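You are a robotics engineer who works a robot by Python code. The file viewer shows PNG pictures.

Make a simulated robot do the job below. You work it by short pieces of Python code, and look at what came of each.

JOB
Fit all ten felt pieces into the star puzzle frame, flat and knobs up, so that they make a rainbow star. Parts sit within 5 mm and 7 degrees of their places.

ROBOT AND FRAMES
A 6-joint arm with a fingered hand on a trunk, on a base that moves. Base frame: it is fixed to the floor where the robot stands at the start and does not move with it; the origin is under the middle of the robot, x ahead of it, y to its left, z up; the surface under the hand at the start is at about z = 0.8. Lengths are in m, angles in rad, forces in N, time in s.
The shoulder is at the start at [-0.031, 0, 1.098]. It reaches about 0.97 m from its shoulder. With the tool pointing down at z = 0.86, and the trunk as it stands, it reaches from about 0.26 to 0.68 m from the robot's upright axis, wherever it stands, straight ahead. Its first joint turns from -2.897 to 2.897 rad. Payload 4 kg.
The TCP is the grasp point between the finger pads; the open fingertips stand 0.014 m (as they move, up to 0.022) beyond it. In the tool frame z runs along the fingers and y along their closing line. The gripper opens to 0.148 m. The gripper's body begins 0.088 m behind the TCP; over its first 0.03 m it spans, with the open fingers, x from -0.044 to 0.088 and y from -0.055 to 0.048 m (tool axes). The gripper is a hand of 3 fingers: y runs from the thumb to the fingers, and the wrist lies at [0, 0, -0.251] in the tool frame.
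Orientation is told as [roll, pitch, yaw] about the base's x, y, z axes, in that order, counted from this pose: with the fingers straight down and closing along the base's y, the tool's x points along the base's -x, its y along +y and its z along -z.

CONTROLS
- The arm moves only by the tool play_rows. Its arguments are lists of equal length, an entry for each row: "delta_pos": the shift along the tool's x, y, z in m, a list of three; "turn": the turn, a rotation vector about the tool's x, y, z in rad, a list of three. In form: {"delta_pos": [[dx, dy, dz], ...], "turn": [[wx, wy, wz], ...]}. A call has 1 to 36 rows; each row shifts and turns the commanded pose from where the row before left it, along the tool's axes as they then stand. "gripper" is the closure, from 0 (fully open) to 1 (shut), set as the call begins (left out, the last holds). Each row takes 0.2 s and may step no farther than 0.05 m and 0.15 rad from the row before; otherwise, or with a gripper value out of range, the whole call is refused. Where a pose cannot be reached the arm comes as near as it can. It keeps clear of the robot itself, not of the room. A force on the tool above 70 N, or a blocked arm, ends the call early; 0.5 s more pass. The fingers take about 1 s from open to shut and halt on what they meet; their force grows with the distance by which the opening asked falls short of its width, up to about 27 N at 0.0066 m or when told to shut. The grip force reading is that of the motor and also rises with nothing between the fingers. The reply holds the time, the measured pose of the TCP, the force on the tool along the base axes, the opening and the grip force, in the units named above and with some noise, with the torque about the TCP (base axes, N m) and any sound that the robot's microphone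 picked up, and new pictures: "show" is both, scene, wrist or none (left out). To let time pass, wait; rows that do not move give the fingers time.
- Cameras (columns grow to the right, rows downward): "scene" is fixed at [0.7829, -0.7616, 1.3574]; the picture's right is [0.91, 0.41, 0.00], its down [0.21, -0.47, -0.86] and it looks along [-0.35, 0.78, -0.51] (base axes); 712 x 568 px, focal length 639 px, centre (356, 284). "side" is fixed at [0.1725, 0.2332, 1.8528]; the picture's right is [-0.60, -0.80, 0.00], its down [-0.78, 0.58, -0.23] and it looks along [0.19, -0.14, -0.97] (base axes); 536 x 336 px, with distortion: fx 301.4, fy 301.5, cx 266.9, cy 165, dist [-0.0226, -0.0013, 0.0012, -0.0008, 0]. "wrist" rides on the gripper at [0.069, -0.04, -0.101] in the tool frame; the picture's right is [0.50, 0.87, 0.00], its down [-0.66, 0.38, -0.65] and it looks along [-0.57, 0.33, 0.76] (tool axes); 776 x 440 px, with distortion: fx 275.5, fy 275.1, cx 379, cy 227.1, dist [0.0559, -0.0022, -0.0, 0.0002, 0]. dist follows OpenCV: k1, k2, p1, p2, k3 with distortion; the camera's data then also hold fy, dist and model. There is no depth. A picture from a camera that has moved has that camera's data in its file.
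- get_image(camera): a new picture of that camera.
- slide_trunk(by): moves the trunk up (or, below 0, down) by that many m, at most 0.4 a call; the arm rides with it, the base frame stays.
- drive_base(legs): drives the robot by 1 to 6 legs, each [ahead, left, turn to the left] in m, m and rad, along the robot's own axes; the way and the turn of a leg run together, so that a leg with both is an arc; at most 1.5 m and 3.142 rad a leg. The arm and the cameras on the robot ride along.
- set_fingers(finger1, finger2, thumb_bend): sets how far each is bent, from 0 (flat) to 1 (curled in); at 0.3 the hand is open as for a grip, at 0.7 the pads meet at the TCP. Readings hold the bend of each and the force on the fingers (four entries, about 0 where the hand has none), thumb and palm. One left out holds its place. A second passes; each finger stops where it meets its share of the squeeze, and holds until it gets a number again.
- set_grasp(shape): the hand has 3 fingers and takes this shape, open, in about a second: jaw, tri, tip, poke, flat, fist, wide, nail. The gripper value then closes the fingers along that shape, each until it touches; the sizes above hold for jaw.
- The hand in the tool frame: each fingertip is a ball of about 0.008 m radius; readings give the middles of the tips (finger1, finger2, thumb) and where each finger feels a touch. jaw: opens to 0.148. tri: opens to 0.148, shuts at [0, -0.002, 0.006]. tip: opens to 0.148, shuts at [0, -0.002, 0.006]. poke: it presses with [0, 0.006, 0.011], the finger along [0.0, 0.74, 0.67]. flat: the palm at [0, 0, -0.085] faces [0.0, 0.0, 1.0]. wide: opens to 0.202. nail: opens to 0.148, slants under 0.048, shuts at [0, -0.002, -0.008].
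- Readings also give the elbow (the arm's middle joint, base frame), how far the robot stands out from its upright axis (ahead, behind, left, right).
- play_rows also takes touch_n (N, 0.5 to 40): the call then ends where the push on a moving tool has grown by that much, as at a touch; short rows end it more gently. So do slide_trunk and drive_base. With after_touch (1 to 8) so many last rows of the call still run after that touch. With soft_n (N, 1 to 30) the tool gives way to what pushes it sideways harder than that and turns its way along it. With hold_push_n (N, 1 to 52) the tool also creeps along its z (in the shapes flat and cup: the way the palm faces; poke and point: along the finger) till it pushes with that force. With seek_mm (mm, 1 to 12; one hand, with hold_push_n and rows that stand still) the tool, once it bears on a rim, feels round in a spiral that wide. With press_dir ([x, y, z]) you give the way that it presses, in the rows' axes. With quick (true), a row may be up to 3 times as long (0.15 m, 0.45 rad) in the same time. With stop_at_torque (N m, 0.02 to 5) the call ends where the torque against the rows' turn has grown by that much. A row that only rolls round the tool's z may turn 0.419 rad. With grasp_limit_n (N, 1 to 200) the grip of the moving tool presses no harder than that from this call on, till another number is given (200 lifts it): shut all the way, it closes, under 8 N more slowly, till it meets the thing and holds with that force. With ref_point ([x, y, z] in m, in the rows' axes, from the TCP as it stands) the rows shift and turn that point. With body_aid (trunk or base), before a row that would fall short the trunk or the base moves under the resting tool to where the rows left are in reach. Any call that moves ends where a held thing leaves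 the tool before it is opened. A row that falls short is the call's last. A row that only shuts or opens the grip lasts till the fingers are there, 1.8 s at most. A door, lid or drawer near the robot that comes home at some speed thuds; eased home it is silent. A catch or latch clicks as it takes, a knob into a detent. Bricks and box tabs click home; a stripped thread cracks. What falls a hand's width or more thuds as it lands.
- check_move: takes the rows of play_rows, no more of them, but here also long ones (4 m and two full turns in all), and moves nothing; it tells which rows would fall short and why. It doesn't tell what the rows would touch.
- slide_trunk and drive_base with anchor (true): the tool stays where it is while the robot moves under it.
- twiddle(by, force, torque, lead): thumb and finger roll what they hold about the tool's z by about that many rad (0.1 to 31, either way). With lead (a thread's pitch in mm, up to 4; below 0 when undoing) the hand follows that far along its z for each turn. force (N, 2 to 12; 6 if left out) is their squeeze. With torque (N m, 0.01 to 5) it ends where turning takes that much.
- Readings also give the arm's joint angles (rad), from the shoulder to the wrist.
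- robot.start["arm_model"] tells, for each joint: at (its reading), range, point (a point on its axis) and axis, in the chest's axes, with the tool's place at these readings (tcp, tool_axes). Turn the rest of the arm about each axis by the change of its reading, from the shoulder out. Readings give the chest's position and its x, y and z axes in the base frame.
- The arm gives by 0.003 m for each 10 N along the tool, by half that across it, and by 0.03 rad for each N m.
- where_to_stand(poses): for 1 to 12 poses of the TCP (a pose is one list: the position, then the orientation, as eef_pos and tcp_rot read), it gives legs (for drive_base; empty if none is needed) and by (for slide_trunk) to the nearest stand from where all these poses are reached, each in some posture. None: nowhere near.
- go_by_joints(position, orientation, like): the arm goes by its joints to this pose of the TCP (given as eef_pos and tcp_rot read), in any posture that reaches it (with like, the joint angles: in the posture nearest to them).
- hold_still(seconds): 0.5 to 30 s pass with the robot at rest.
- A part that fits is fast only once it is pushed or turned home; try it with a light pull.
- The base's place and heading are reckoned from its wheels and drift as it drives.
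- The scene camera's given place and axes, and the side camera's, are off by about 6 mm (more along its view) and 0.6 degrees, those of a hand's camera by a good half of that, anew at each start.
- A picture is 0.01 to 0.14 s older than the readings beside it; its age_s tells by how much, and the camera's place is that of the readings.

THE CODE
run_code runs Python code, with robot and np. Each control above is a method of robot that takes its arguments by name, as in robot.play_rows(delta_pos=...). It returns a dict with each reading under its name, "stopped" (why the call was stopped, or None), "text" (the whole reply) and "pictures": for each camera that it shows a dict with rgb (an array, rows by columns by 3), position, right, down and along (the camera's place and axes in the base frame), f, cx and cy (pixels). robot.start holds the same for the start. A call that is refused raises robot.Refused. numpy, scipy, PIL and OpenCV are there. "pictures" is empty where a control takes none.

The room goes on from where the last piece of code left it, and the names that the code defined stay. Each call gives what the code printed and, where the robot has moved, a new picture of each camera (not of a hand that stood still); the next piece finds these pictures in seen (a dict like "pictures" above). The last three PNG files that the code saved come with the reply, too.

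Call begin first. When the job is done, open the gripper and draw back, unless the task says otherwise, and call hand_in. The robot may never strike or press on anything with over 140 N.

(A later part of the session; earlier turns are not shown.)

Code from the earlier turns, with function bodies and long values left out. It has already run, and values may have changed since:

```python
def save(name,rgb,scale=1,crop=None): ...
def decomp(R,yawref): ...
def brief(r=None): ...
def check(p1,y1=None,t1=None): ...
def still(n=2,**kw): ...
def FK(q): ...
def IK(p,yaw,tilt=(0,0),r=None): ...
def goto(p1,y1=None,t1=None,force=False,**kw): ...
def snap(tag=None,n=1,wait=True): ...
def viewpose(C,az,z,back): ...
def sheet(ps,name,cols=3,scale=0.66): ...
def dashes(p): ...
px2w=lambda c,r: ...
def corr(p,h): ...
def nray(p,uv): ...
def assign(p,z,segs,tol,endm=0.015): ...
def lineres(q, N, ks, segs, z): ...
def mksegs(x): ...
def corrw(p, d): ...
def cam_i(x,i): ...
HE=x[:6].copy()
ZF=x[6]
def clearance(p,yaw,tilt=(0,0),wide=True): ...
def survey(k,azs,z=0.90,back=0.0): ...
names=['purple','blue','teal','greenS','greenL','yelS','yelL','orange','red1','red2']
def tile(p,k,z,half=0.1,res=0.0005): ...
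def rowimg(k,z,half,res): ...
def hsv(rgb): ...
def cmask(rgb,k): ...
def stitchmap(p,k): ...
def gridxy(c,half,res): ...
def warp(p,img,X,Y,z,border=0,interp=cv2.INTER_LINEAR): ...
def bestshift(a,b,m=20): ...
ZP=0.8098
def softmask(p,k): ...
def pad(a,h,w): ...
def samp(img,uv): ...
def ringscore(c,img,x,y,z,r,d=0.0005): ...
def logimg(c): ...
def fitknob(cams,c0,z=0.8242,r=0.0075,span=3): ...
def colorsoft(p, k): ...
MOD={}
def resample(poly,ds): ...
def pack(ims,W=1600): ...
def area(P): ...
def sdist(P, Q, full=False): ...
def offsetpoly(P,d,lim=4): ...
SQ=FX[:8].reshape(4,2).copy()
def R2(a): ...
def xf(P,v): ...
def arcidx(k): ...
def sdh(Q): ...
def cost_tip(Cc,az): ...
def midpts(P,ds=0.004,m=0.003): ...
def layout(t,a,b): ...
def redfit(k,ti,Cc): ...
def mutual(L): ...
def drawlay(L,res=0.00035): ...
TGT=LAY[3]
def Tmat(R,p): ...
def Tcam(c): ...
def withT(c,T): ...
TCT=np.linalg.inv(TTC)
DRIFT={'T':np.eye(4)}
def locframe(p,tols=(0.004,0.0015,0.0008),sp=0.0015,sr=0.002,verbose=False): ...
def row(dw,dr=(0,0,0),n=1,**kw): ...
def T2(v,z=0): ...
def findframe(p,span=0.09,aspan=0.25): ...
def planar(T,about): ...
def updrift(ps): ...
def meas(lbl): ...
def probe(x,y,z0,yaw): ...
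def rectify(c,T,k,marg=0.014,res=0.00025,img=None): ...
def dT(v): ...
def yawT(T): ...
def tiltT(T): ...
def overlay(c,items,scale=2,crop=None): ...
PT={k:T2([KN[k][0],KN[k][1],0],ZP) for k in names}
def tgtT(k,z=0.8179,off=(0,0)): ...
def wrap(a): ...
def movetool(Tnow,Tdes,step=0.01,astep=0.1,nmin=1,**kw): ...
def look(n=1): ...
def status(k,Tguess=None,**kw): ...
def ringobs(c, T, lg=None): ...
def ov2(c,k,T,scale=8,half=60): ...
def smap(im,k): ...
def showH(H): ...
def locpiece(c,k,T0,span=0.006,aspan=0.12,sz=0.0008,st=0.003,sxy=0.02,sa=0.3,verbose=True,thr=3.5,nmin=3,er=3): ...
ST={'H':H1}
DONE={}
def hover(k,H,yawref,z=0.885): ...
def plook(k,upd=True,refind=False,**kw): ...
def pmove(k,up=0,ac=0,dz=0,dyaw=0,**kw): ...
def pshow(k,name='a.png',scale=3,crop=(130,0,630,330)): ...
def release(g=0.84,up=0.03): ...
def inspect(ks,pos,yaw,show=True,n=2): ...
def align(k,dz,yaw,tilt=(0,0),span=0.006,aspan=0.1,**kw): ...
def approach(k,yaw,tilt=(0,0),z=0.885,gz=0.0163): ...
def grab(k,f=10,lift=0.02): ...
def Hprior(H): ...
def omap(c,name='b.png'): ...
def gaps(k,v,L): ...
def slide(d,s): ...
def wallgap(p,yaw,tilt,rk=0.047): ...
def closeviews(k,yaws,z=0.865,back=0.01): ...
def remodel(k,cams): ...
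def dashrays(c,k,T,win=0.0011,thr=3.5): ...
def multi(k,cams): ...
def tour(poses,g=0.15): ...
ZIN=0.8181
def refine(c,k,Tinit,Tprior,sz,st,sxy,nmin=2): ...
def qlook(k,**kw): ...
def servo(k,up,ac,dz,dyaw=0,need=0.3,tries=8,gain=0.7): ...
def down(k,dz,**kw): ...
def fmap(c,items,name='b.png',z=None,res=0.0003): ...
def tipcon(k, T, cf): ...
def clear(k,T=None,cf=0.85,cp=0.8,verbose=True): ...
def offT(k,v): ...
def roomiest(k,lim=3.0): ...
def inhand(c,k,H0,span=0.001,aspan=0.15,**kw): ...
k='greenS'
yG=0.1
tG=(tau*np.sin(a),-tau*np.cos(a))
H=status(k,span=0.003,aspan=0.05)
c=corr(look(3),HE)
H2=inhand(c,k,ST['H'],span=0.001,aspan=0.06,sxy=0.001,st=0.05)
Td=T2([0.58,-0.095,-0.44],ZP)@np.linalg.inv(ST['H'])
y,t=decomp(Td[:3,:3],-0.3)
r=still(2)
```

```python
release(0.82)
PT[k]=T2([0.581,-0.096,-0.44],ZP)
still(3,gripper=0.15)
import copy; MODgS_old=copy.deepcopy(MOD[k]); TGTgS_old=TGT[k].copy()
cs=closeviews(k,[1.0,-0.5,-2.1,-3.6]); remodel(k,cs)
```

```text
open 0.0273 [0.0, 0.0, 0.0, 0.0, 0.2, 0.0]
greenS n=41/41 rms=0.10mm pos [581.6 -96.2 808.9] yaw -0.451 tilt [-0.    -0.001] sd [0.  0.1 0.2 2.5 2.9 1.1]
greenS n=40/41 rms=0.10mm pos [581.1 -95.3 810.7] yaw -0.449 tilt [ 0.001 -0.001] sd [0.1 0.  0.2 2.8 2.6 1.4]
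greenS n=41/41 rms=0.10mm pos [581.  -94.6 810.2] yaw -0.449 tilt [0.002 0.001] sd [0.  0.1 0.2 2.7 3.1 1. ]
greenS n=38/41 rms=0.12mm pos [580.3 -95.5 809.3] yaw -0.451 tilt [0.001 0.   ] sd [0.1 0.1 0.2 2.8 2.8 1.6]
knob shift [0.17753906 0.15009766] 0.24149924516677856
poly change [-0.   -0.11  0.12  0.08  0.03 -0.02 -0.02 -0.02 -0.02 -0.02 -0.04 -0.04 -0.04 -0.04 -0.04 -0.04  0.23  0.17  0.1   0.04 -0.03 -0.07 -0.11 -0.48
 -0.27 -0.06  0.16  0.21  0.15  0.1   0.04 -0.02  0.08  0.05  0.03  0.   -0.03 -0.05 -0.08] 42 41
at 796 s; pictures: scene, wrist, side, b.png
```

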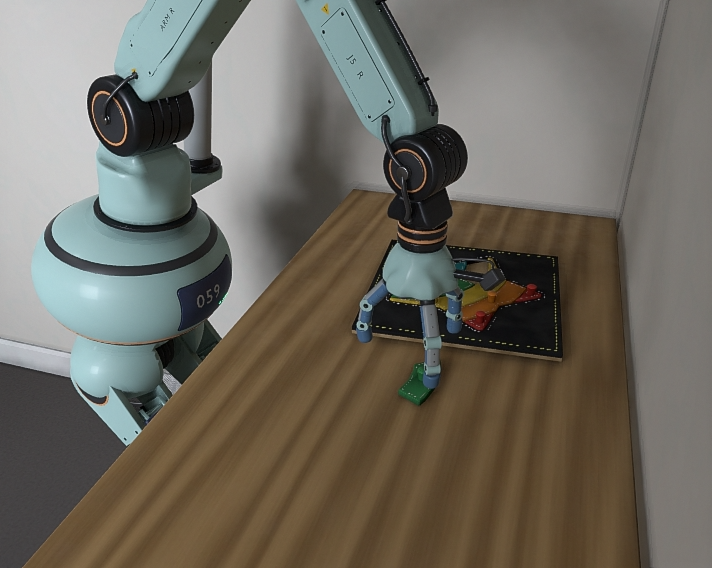

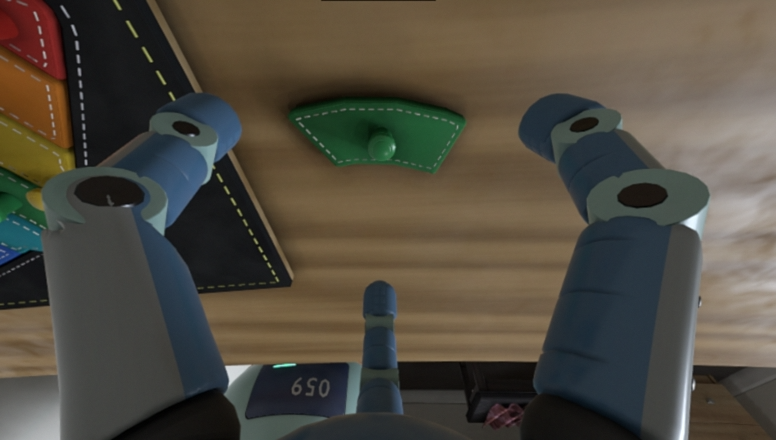

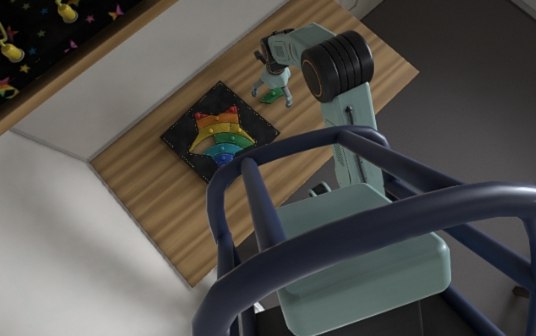

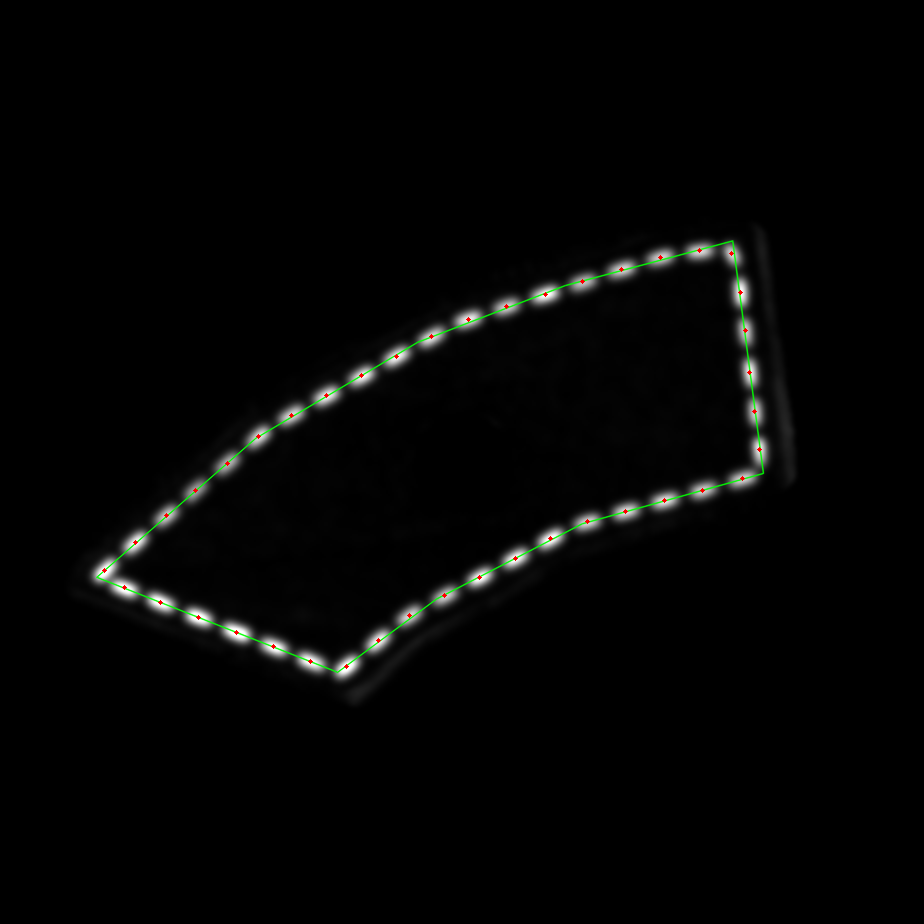

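```python
Ln,gaps,res=mutual(TGT); print(gaps*1e3, np.std(res))
for j in names: d=Ln[j]-TGT[j]; print(j,np.round(d*[1e3,1e3,1],3))
TGT[k]=Ln[k].copy()
VGS=roomiest(k)
goto(np.r_[PT[k][:2,3],0.885],-1.3,(0,0),quiet=True,astep=0.14)
H=approach(k,1.0); save('a.png',overlay(corr(look(),HE),[(k,PT[k],(255,255,255))],3,(130,0,630,330)))
```

```text
[8.8184161  5.34526882] 0.3814628478445312
purple [ 0.006 -0.002 -0.   ]
blue [ 0.004 -0.    -0.   ]
teal [ 0.004  0.004 -0.   ]
greenS [-0.022 -0.006 -0.   ]
greenL [0.015 0.019 0.   ]
yelS [-0.026 -0.005 -0.   ]
yelL [-0.006 -0.029 -0.   ]
orange [-0. -0. -0.]
red1 [-0.004  0.008 -0.   ]
red2 [ 0.002  0.    -0.   ]
roomiest [-0.634 -0.122  0.012]
  gaps {'w1': 1.0, 'teal': 1.13, 'yelL': 0.81, 'greenL': 1.0} edge z 0.0..0.0
  n 42 piece [580.1 -95.5 810.2] -0.450 tool-piece [-1.2  0.8 76.3] tool tilt [-0.004  0.002]
  n 37 piece [581.3 -94.8 810.4] -0.449 tool-piece [-0.2 -0.2 39.6] tool tilt [-0.001  0.002]
  n 28 piece [581.5 -95.  810. ] -0.450 tool-piece [ 0.5  0.1 24.1] tool tilt [-0.005  0.001]
  in tool [ 0.24  1.01 16.86] axis [-0.005  0.001 -1.   ] yaw -1.455
at 809 s; pictures: scene, wrist, side, a.png
```

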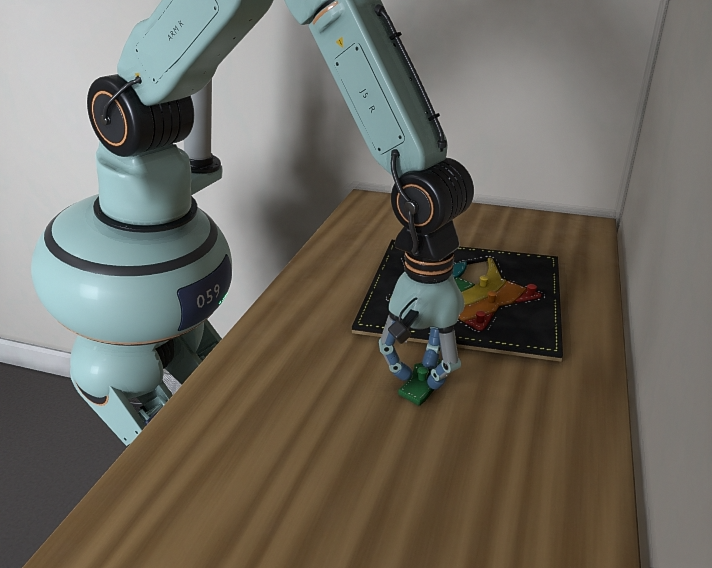

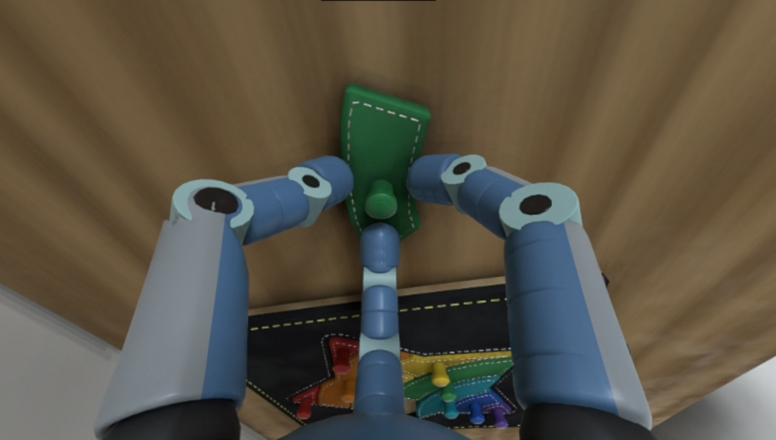

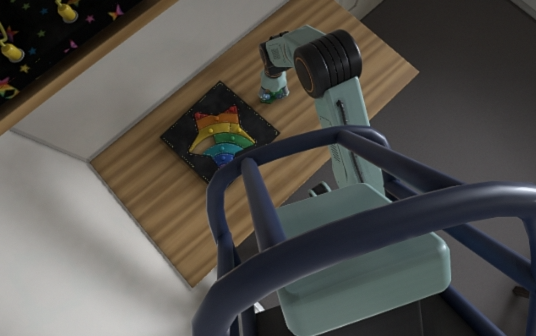

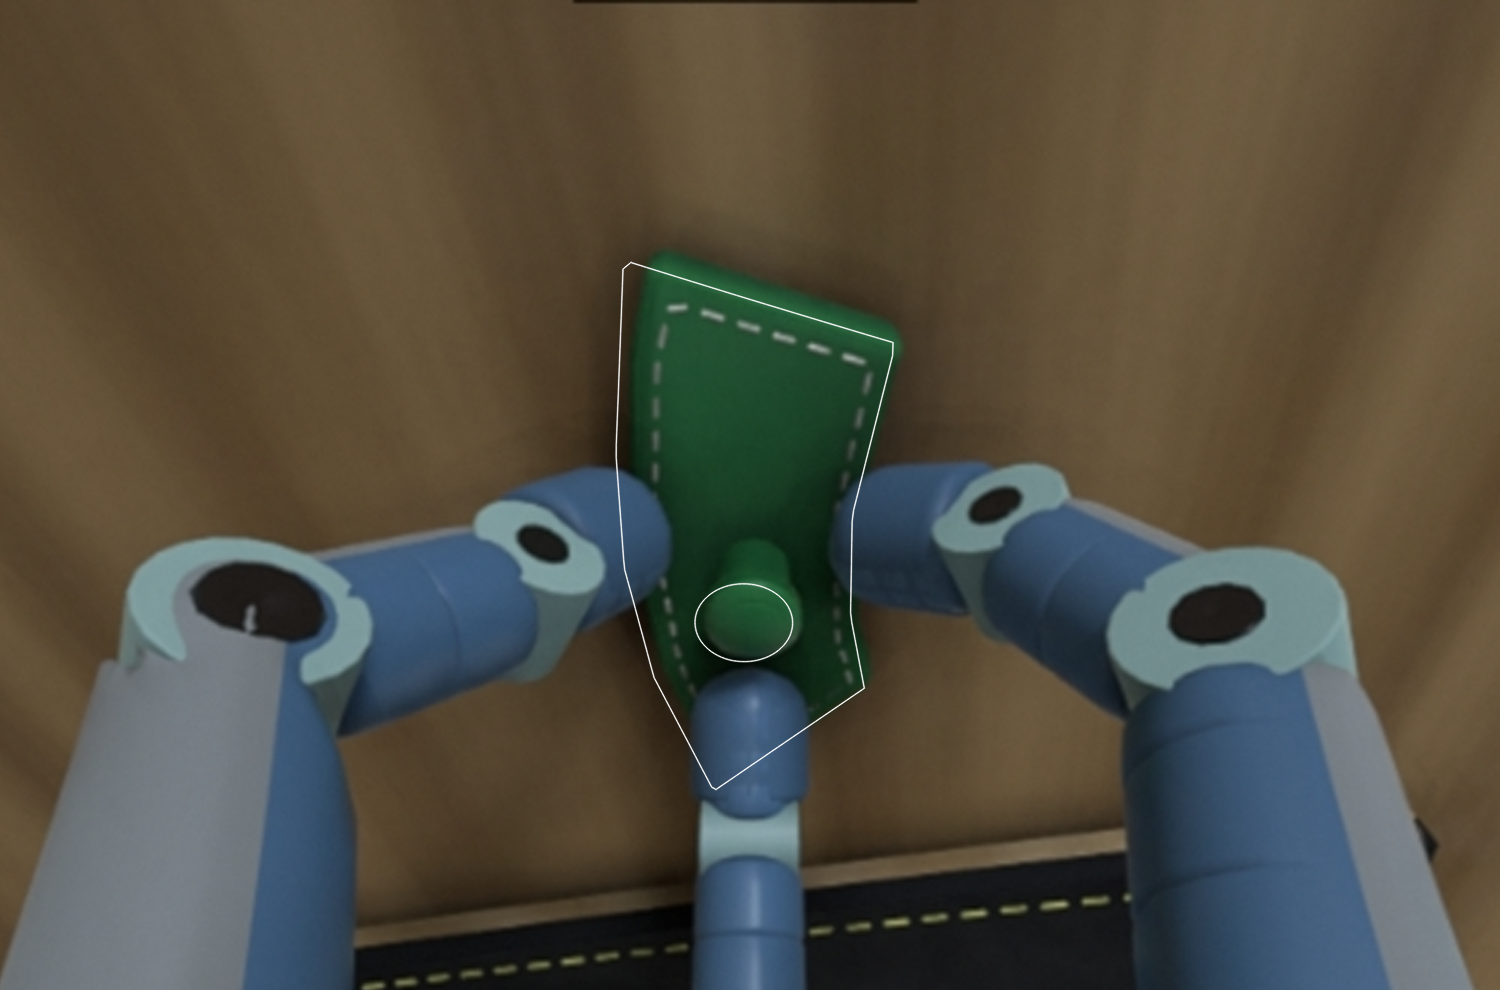

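```python
ST['n']=0; ST['st']=0.04
grab(k)
r=hover(k,ST['H'],1.0)
T=plook(k,refind=True,span=0.001,aspan=0.06); pshow(k,scale=2)
```

```text
closed 0.0103 6.0 [5.5, 5.7, 0.1, 0.0, 5.4, 0.1]
firm 0.0099 10.2 [8.5, 8.6, 0.0, 0.1, 8.3, 0.1] [0.08, 0.0, 0.05]
  n=20 rms 0.05 sdtilt [0.007 0.009]  in tool [ 0.4   0.94 15.41] axis [-0.001  0.017 -1.   ] yaw -1.437
lifted 0.0098 10.1 [8.6, 8.5, 0.0, 0.0, 8.4, 0.1]
  n=20 rms 0.04 sdtilt [0.007 0.009]  in tool [ 0.4   0.95 15.39] axis [-0.     0.016 -1.   ] yaw -1.437
t 818.4 pos [0.5709, 0.2215, 0.8855] yaw 1.004 tilt [ 0.002 -0.001] F [-0.3, 0.6, -0.2] w 0.0098 gf 10.0 q [-0.431, 0.565, 0.0, 1.665, -0.093, 0.77, -2.084] 
findframe [ 0.001  0.    -0.   ] 88 150
frame n=81 rms=0.16px d=[ 1.  -0.5  0.1  0.3 -0.2  0.7] sd [0.2  0.16 0.06]
  n=20 rms 0.03 sdtilt [0.007 0.01 ]  in tool [ 0.39  0.89 15.32] axis [ 0.001  0.017 -1.   ] yaw -1.437
  => err along UP -1.09, across -0.39 mm, dz 52.85, dyaw 0.0032, tilt [-0.006 -0.016] F [0.21, 0.21, -0.16]
at 819 s; pictures: scene, wrist, side, b.png, a.png
```

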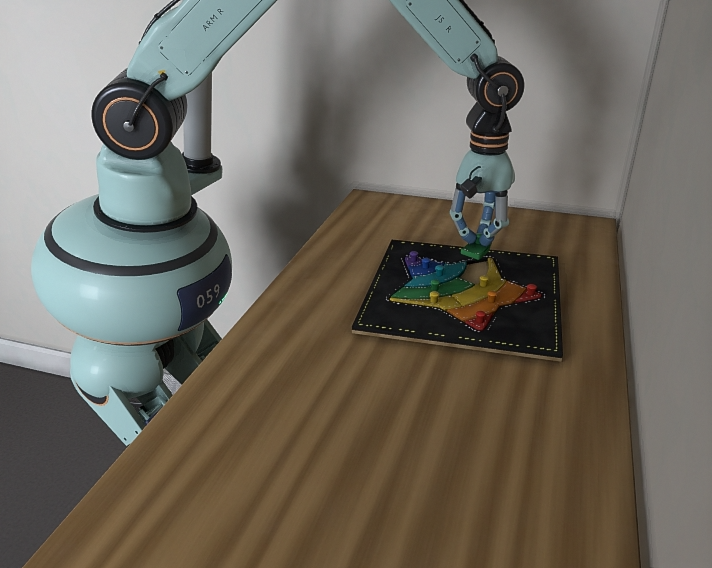

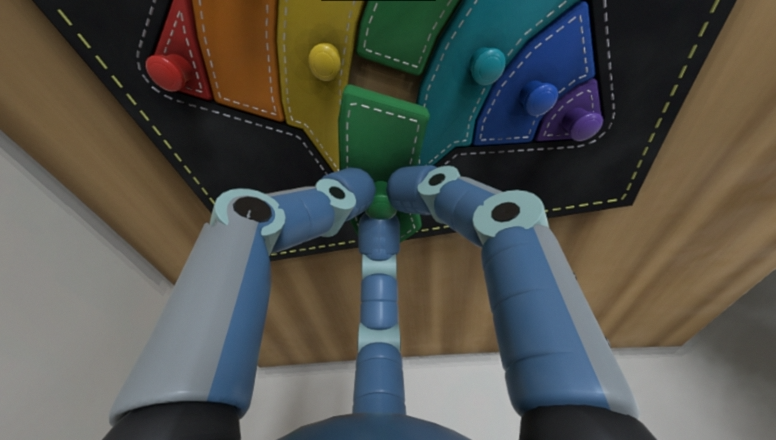

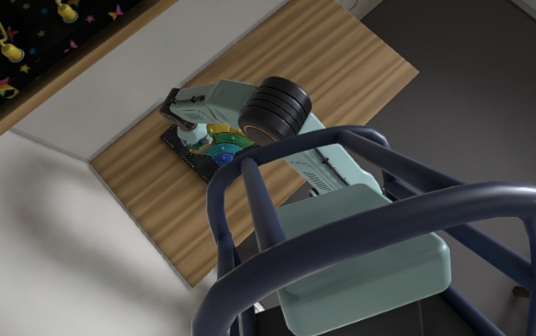

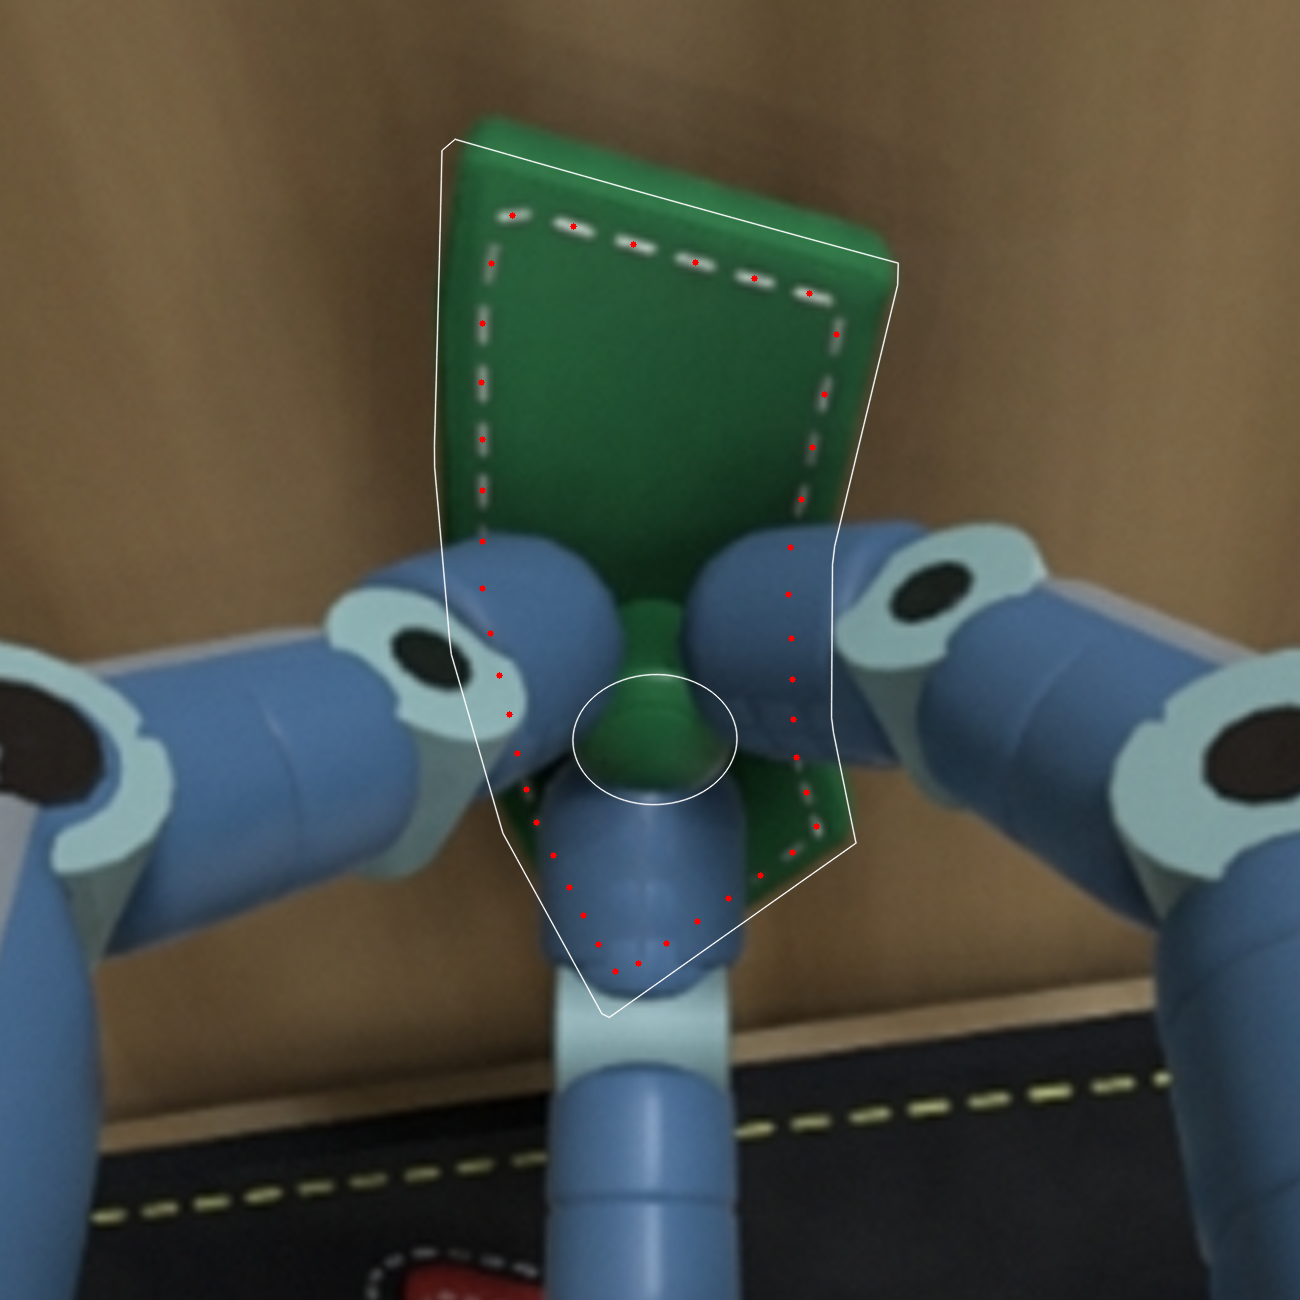

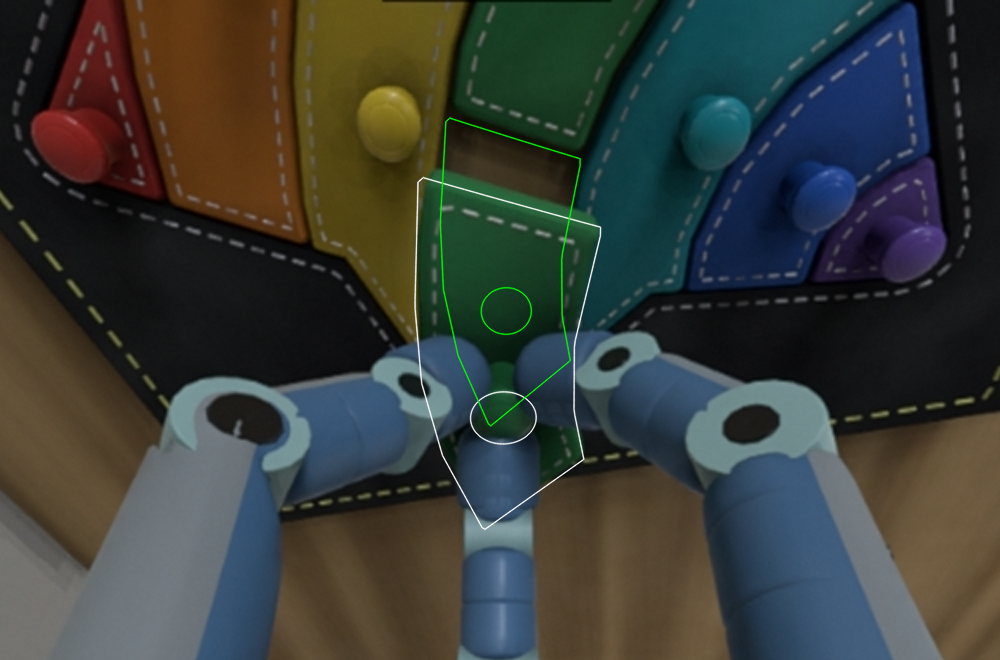

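```python
pmove(k,VGS[0],VGS[1],22,VGS[2],step=0.008); qlook(k); clear(k)
ok=servo(k,VGS[0],VGS[1],11.3,VGS[2],need=0.5,tries=8); print(ok); pshow(k,scale=2)
```

```text
frame n=85 rms=0.19px    n=20 rms 0.03   => err along UP -0.42, across -0.48 mm, dz 21.12, dyaw 0.0080, tilt [-0.007  0.004] F [0.27, 0.05, -0.67]
  gaps {'w1': 0.84, 'teal': 1.3, 'yelL': 0.59, 'greenL': 1.34} edge z 20.7..21.4
frame n=83 rms=0.19px    n=20 rms 0.03   => err along UP -0.77, across 0.40 mm, dz 10.94, dyaw 0.0147, tilt [0.008 0.011] F [0.13, -0.33, 0.05]
  gaps {'w1': 1.1, 'teal': 0.74, 'yelL': 0.92, 'greenL': 0.49} edge z 10.4..11.4
frame n=83 rms=0.27px    n=21 rms 0.02   => err along UP -0.86, across -0.40 mm, dz 11.78, dyaw 0.0192, tilt [0.02  0.003] F [-0.07, -0.27, -0.16]
  gaps {'w1': 0.75, 'teal': 1.32, 'yelL': 0.42, 'greenL': 1.37} edge z 10.8..12.8
frame n=85 rms=0.26px    n=21 rms 0.04   => err along UP -0.98, across -0.54 mm, dz 11.74, dyaw 0.0102, tilt [-0.004  0.   ] F [0.38, -0.15, -0.21]
  gaps {'w1': 1.28, 'teal': 1.72, 'yelL': 0.2, 'greenL': 1.33} edge z 11.5..12.0
frame n=84 rms=0.25px    n=21 rms 0.03   => err along UP -0.36, across 0.17 mm, dz 10.65, dyaw 0.0072, tilt [-0.005  0.001] F [0.23, -0.01, -0.31]
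  gaps {'w1': 1.02, 'teal': 0.84, 'yelL': 1.04, 'greenL': 0.72} edge z 10.4..10.9
True
at 825 s; pictures: scene, wrist, side, a.png
```

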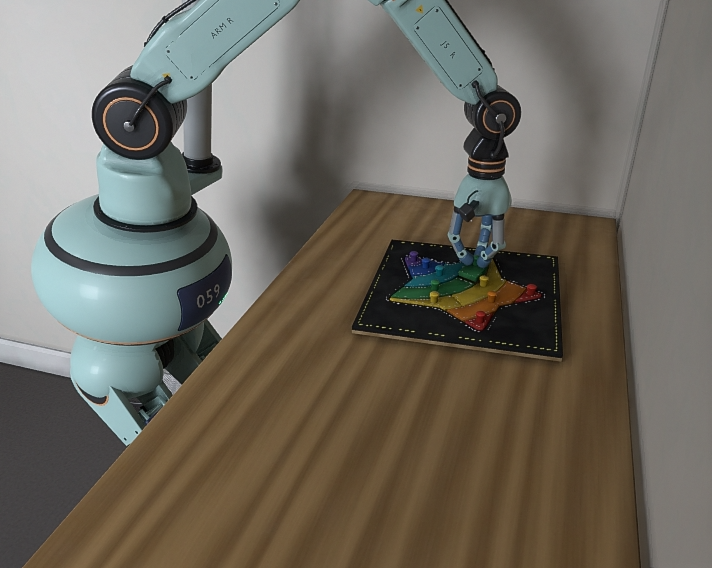

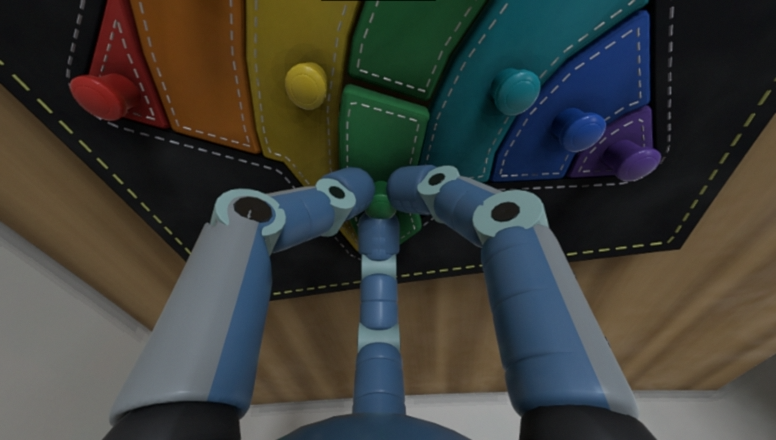

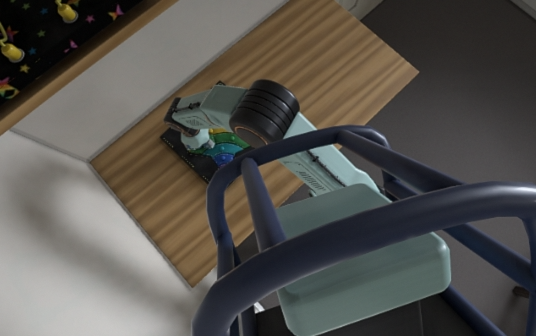

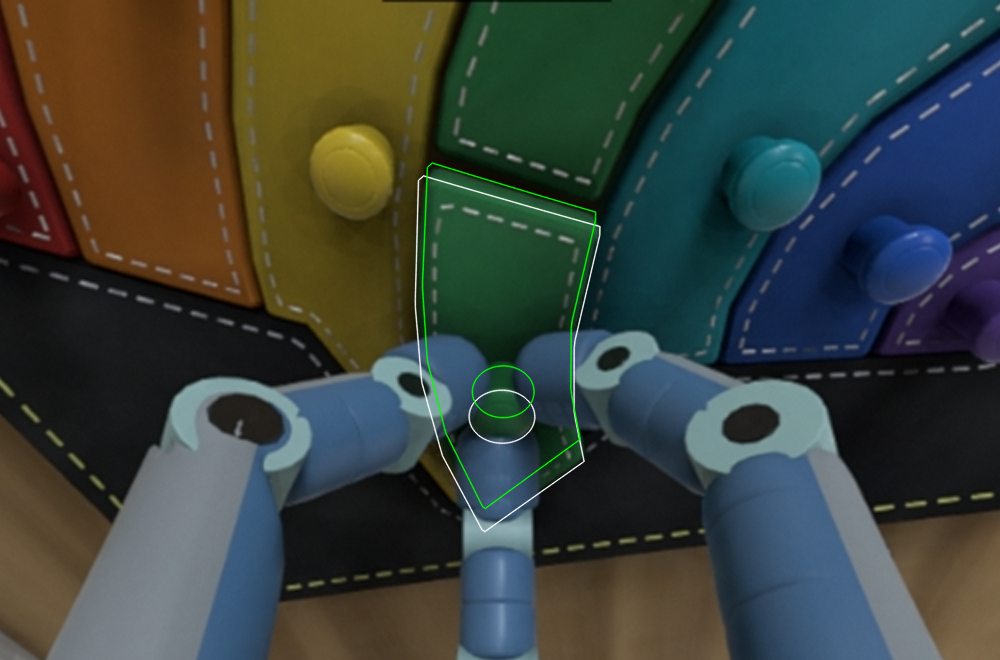

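```python
for i in range(4):
    dzn=(ST['T'][2,3]-ZIN)*1e3
    if dzn<3.2: break
    r=down(k,2.5); g=clear(k,verbose=False)
    if r['stopped'] or np.linalg.norm(tiltT(ST['T']))>0.03 or min(g.values())<-0.4: print('halt'); break
```

```text
frame n=81 rms=0.20px    n=21 rms 0.03   => err along UP -0.38, across 0.16 mm, dz 8.46, dyaw 0.0074, tilt [-0.004  0.003] F [-0.02, -0.5, -0.22]
  gaps {'w1': 1.02, 'teal': 0.85, 'yelL': 1.03, 'greenL': 0.73} edge z 8.2..8.7
frame n=84 rms=0.20px    n=21 rms 0.02   => err along UP -0.66, across 0.16 mm, dz 6.01, dyaw 0.0195, tilt [-0.004  0.   ] F [-0.12, 0.05, -0.11]
  gaps {'w1': 0.89, 'teal': 0.76, 'yelL': 0.7, 'greenL': 0.67} edge z 5.8..6.2
frame n=83 rms=0.24px    n=21 rms 0.04   => err along UP -0.70, across 0.14 mm, dz 3.76, dyaw 0.0154, tilt [-0.01  -0.001] F [-0.06, 0.05, -0.31]
  gaps {'w1': 1.11, 'teal': 0.91, 'yelL': 0.76, 'greenL': 0.65} edge z 3.2..4.3
frame n=83 rms=0.20px    n=21 rms 0.04   => err along UP -0.70, across -0.17 mm, dz 0.98, dyaw 0.0004, tilt [-0.008 -0.008] F [-0.03, -0.07, -0.36]
  gaps {'w1': 1.54, 'teal': 1.57, 'yelL': 0.21, 'greenL': 1.04} edge z 0.6..1.5
at 830 s; pictures: scene, wrist, side
```

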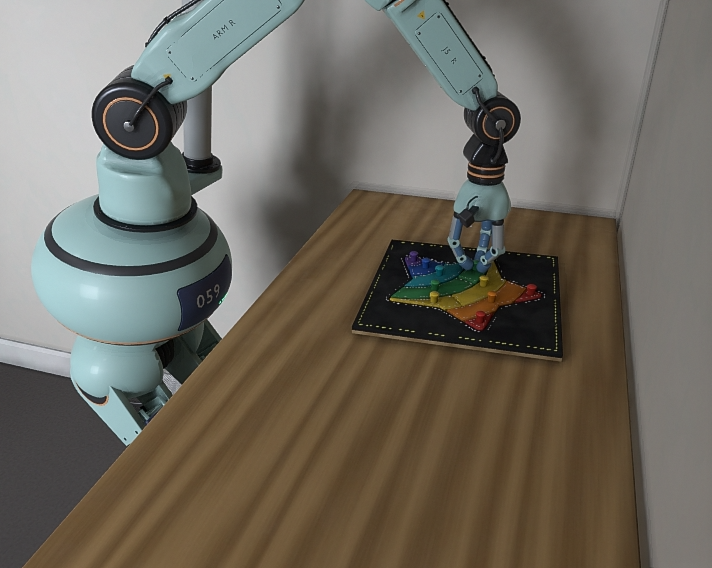

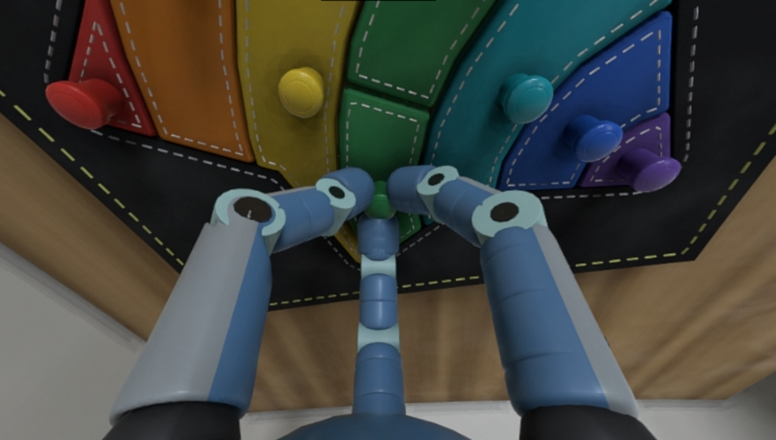

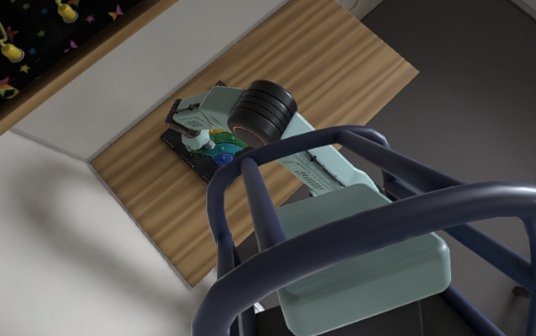

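```python
r=down(k,0.9)
release(0.84)
DONE[k]=ST['T']
cams=tour([((0.57,0.225,0.895),1.0),((0.57,0.21,0.895),0.2),((0.50,0.18,0.895),0.2),((0.51,0.15,0.895),1.0),((0.55,0.07,0.895),1.0),((0.60,0.10,0.895),0.3),((0.635,0.16,0.895),0.3),((0.62,0.17,0.895),-0.5),((0.53,0.15,0.895),-0.5)])
for j in names: multi(j,cams)
```

```text
frame n=85 rms=0.23px    n=21 rms 0.04   => err along UP -1.25, across -1.00 mm, dz 0.13, dyaw 0.0049, tilt [ 0.004 -0.01 ] F [0.2, 0.26, 0.07]
  gaps {'w1': 1.57, 'teal': 2.46, 'yelL': -0.62, 'greenL': 1.85} edge z -0.2..0.4
open 0.0227 [0.1, 0.1, 0.0, 0.0, 0.0, 0.0]
frame n=95 rms=0.17px d=[ 0.9 -0.4 -0.3  0.8 -1.  -1.1]
frame n=100 rms=0.15px d=[ 0.9 -0.1 -0.7  0.9  1.6  0.4]
frame n=133 rms=0.14px d=[-0.2 -0.5  0.3  0.6  1.6 -0.2]
frame n=118 rms=0.09px d=[ 1.2 -0.6 -0.   0.3 -0.7 -0.4]
frame n=157 rms=0.14px d=[ 0.5  0.4  0.3  0.1 -1.9 -0.4]
frame n=124 rms=0.13px d=[ 0.7 -1.1  0.7 -0.4 -0.2 -0.7]
frame n=99 rms=0.15px d=[-0.2 -1.4  0.  -1.5 -1.2 -0.8]
frame n=95 rms=0.15px d=[ 0.4 -0.3  0.4 -1.5 -0.5  1.8]
frame n=132 rms=0.14px d=[ 0.6 -0.1  0.3 -1.5 -0.1 -0.5]
purple  views 4 n= 51 up  0.71 ac -0.30 dz -0.20(0.09) dyaw -0.004 tilt [-0.011  0.009](0.005) edge z -0.5..0.1
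blue    views 7 n=151 up  0.47 ac -0.54 dz -0.13(0.05) dyaw -0.003 tilt [-0.001 -0.003](0.003) edge z -0.2..-0.1
teal    views 8 n=329 up  0.64 ac -0.33 dz -0.21(0.03) dyaw  0.000 tilt [ 0. -0.](0.001) edge z -0.2..-0.2
greenS  views 9 n=342 up -1.14 ac -1.04 dz -0.20(0.03) dyaw  0.009 tilt [0.001 0.001](0.001) edge z -0.2..-0.2
greenL  views 9 n=344 up -0.54 ac  0.14 dz -0.20(0.03) dyaw -0.006 tilt [ 0. -0.](0.001) edge z -0.2..-0.2
yelS    views 6 n=158 up -0.83 ac  0.40 dz -0.16(0.04) dyaw  0.002 tilt [-0.008 -0.001](0.004) edge z -0.4..-0.0
yelL    views 9 n=518 up -1.00 ac -0.34 dz -0.09(0.03) dyaw  0.006 tilt [ 0.001 -0.002](0.001) edge z -0.2..0.0
orange  views 9 n=418 up -0.74 ac -0.39 dz -0.17(0.03) dyaw  0.005 tilt [-0.001 -0.   ](0.001) edge z -0.3..-0.1
red1    views 5 n= 60 up -0.55 ac  0.27 dz -0.20(0.07) dyaw  0.017 tilt [ 0.006 -0.004](0.006) edge z -0.3..0.0
red2    views 7 n= 88 up -0.51 ac -0.37 dz -0.13(0.08) dyaw  0.013 tilt [-0.008 -0.018](0.007) edge z -0.4..0.2
at 852 s; pictures: scene, wrist, side
```

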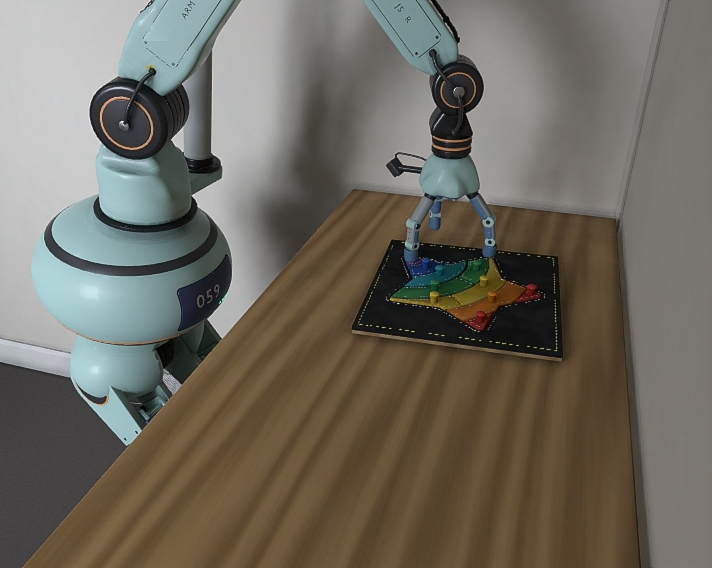

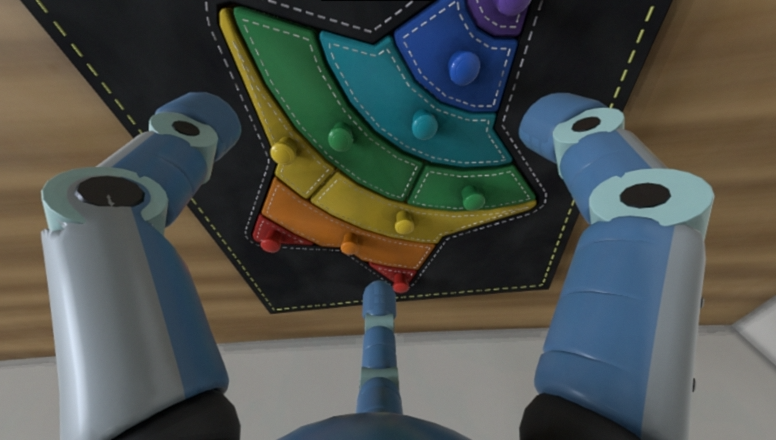

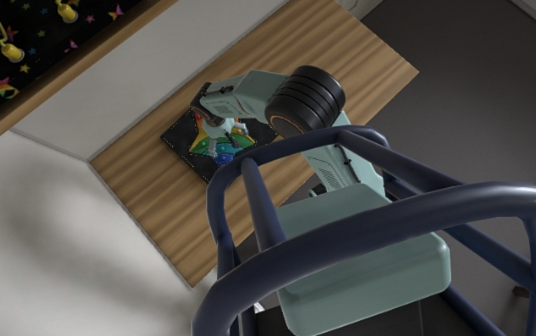

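```python
goto([0.50,0.10,0.97],0.0,(0,0),quiet=True,gripper=0.15)
goto([0.50,-0.12,0.97],0.0,(0,0),quiet=True)
print(np.round(SQ,4)); Ti=np.linalg.inv(DRIFT['T']); print(np.round(Ti,4))
SQn=(np.c_[SQ[:,:2],np.full(len(SQ),ZF),np.ones(len(SQ))]@Ti.T)[:,:2]; print(np.round(SQn,4))
c0=SQ[:,:2].mean(0); c1=SQn.mean(0); print(c0,c1,c1-c0,np.linalg.norm(c1-c0))
s0=robot.start['pictures']['scene']['rgb']; s1=robot.get_image(camera='scene')['pictures']['scene']['rgb']
crop=lambda s:s[180:420,300:660]
save('a.png',np.vstack([crop(s0),crop(s1)]),3)
```

```text
[[ 0.7545  0.288 ]
 [ 0.7867 -0.0037]
 [ 0.495  -0.0358]
 [ 0.4628  0.2556]]
[[ 0.9978 -0.0662  0.     -0.046 ]
 [ 0.0662  0.9978  0.     -0.0138]
 [ 0.      0.      1.      0.    ]
 [ 0.      0.      0.      1.    ]]
[[ 0.6878  0.3235]
 [ 0.7392  0.0346]
 [ 0.4503 -0.0168]
 [ 0.3989  0.2719]]
[0.62473087 0.12602533] [0.56905494 0.15329509] [-0.05567593  0.02726976] 0.06199555474564681
at 855 s; pictures: scene, wrist, side, a.png
```

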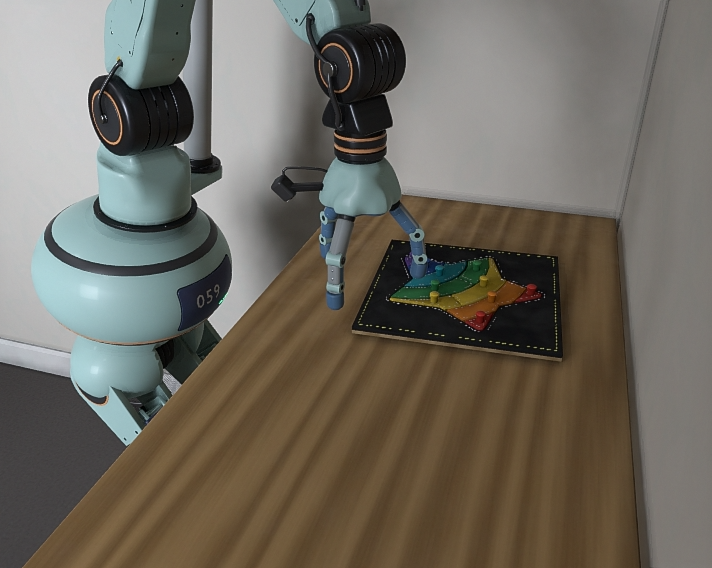

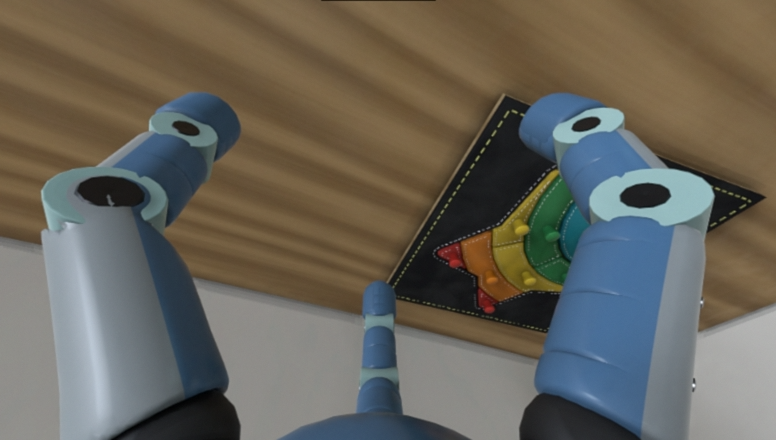

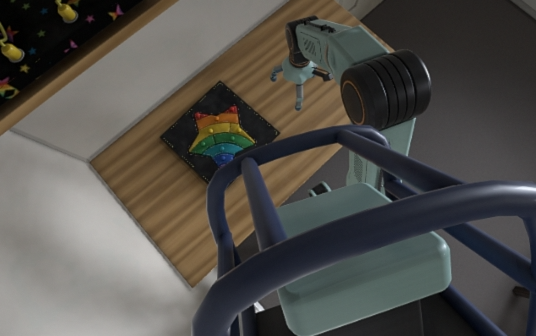

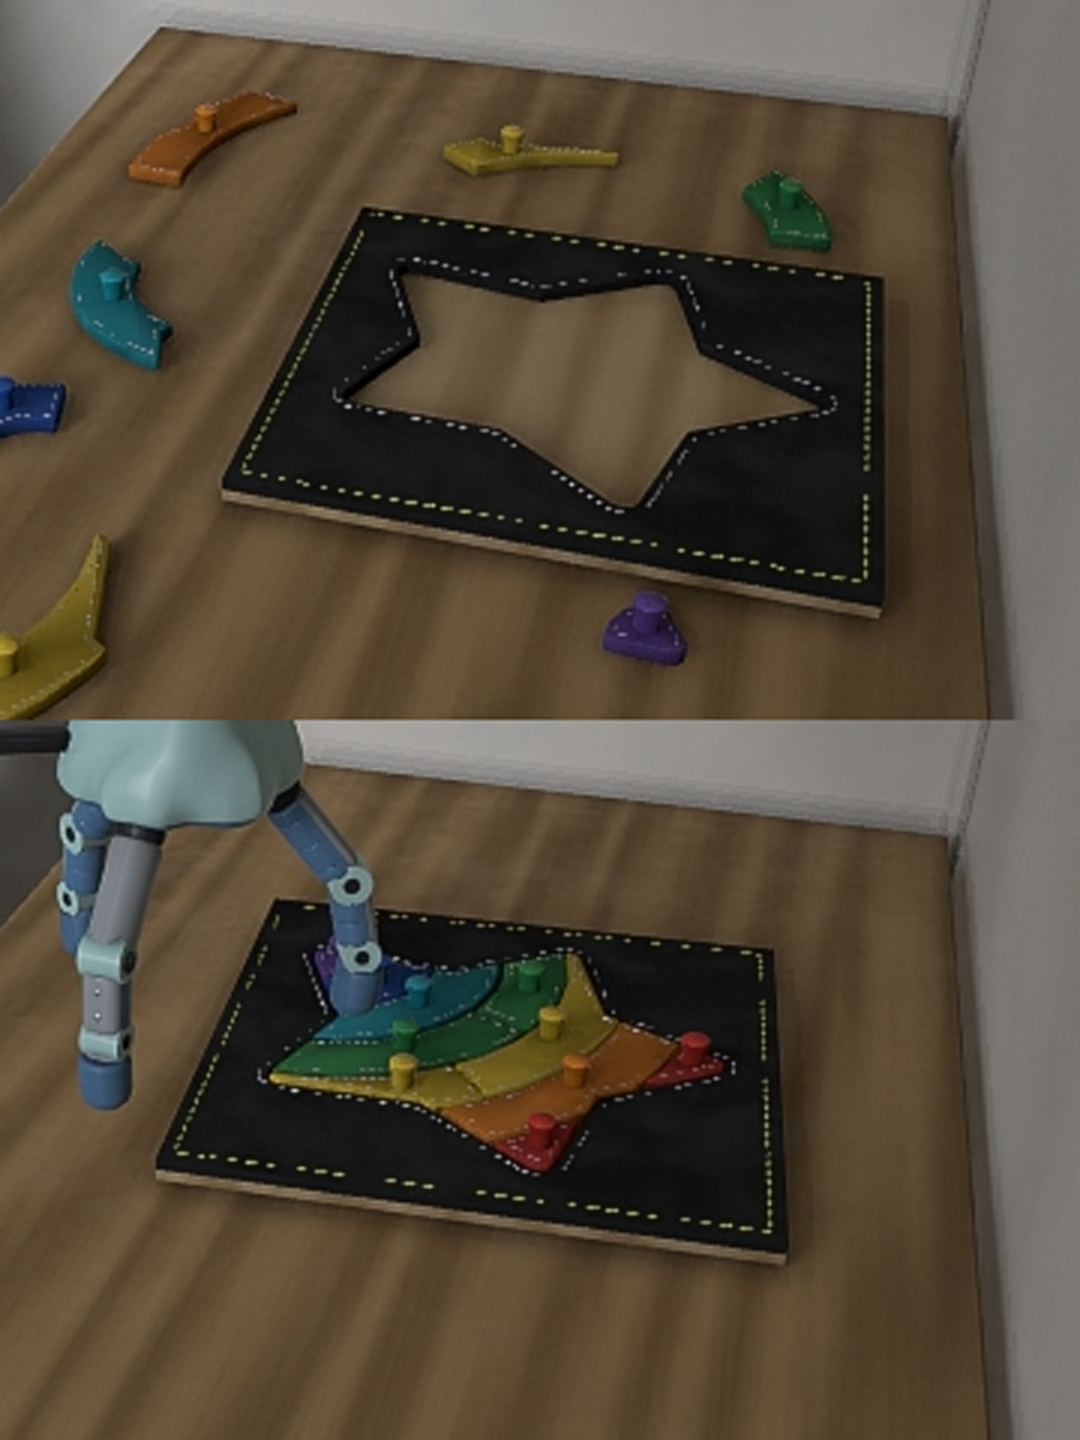

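```python
e_=SQn[3]-SQn[2]; tv=e_/np.linalg.norm(e_); nv=np.array([tv[1],-tv[0]]); an=np.arctan2(nv[1],nv[0]); print(nv,tv,an)
yP=an-np.pi/2; tP=(-0.05*np.sin(an),0.05*np.cos(an))
r=still(3,gripper=0.25); print(r['fingertips'])
ft=np.array(r['fingertips'])
Pc=(SQn[2]+SQn[3])/2-0.0065*nv+0.045*tv
Pt=Pc-nv*(ft[:2,1].mean()+0.008+0.014); print(Pc,Pt)
print(IK(np.r_[Pt,0.819],yP,tP), IK(np.r_[Pt,0.88],yP,tP))
goto([0.46,0.12,0.95],yP,(0,0),quiet=True,astep=0.14)
print(check(np.r_[Pt,0.819],yP,tP))
```

```text
[0.98453886 0.17516629] [-0.17516629  0.98453886] 0.17607467128111437
[[0.0543, 0.0312, 0.0057], [-0.0547, 0.0306, 0.0056], [-0.0003, -0.0642, 0.0063]]
[0.410326 0.170737] [0.3582439  0.16147071]
(array([-0.508,  0.405,  0.   ,  2.39 , -0.227,  0.265,  0.548]), True, 0.0) (array([-0.522,  0.225,  0.   ,  2.389, -0.14 ,  0.445,  0.469]), True, 0.0)
every row is in reach
fingertips at the last pose, as now bent (base frame): [[0.379, 0.222, 0.812], [0.397, 0.113, 0.812], [0.294, 0.151, 0.817]]
at 860 s; pictures: scene, wrist, side
```

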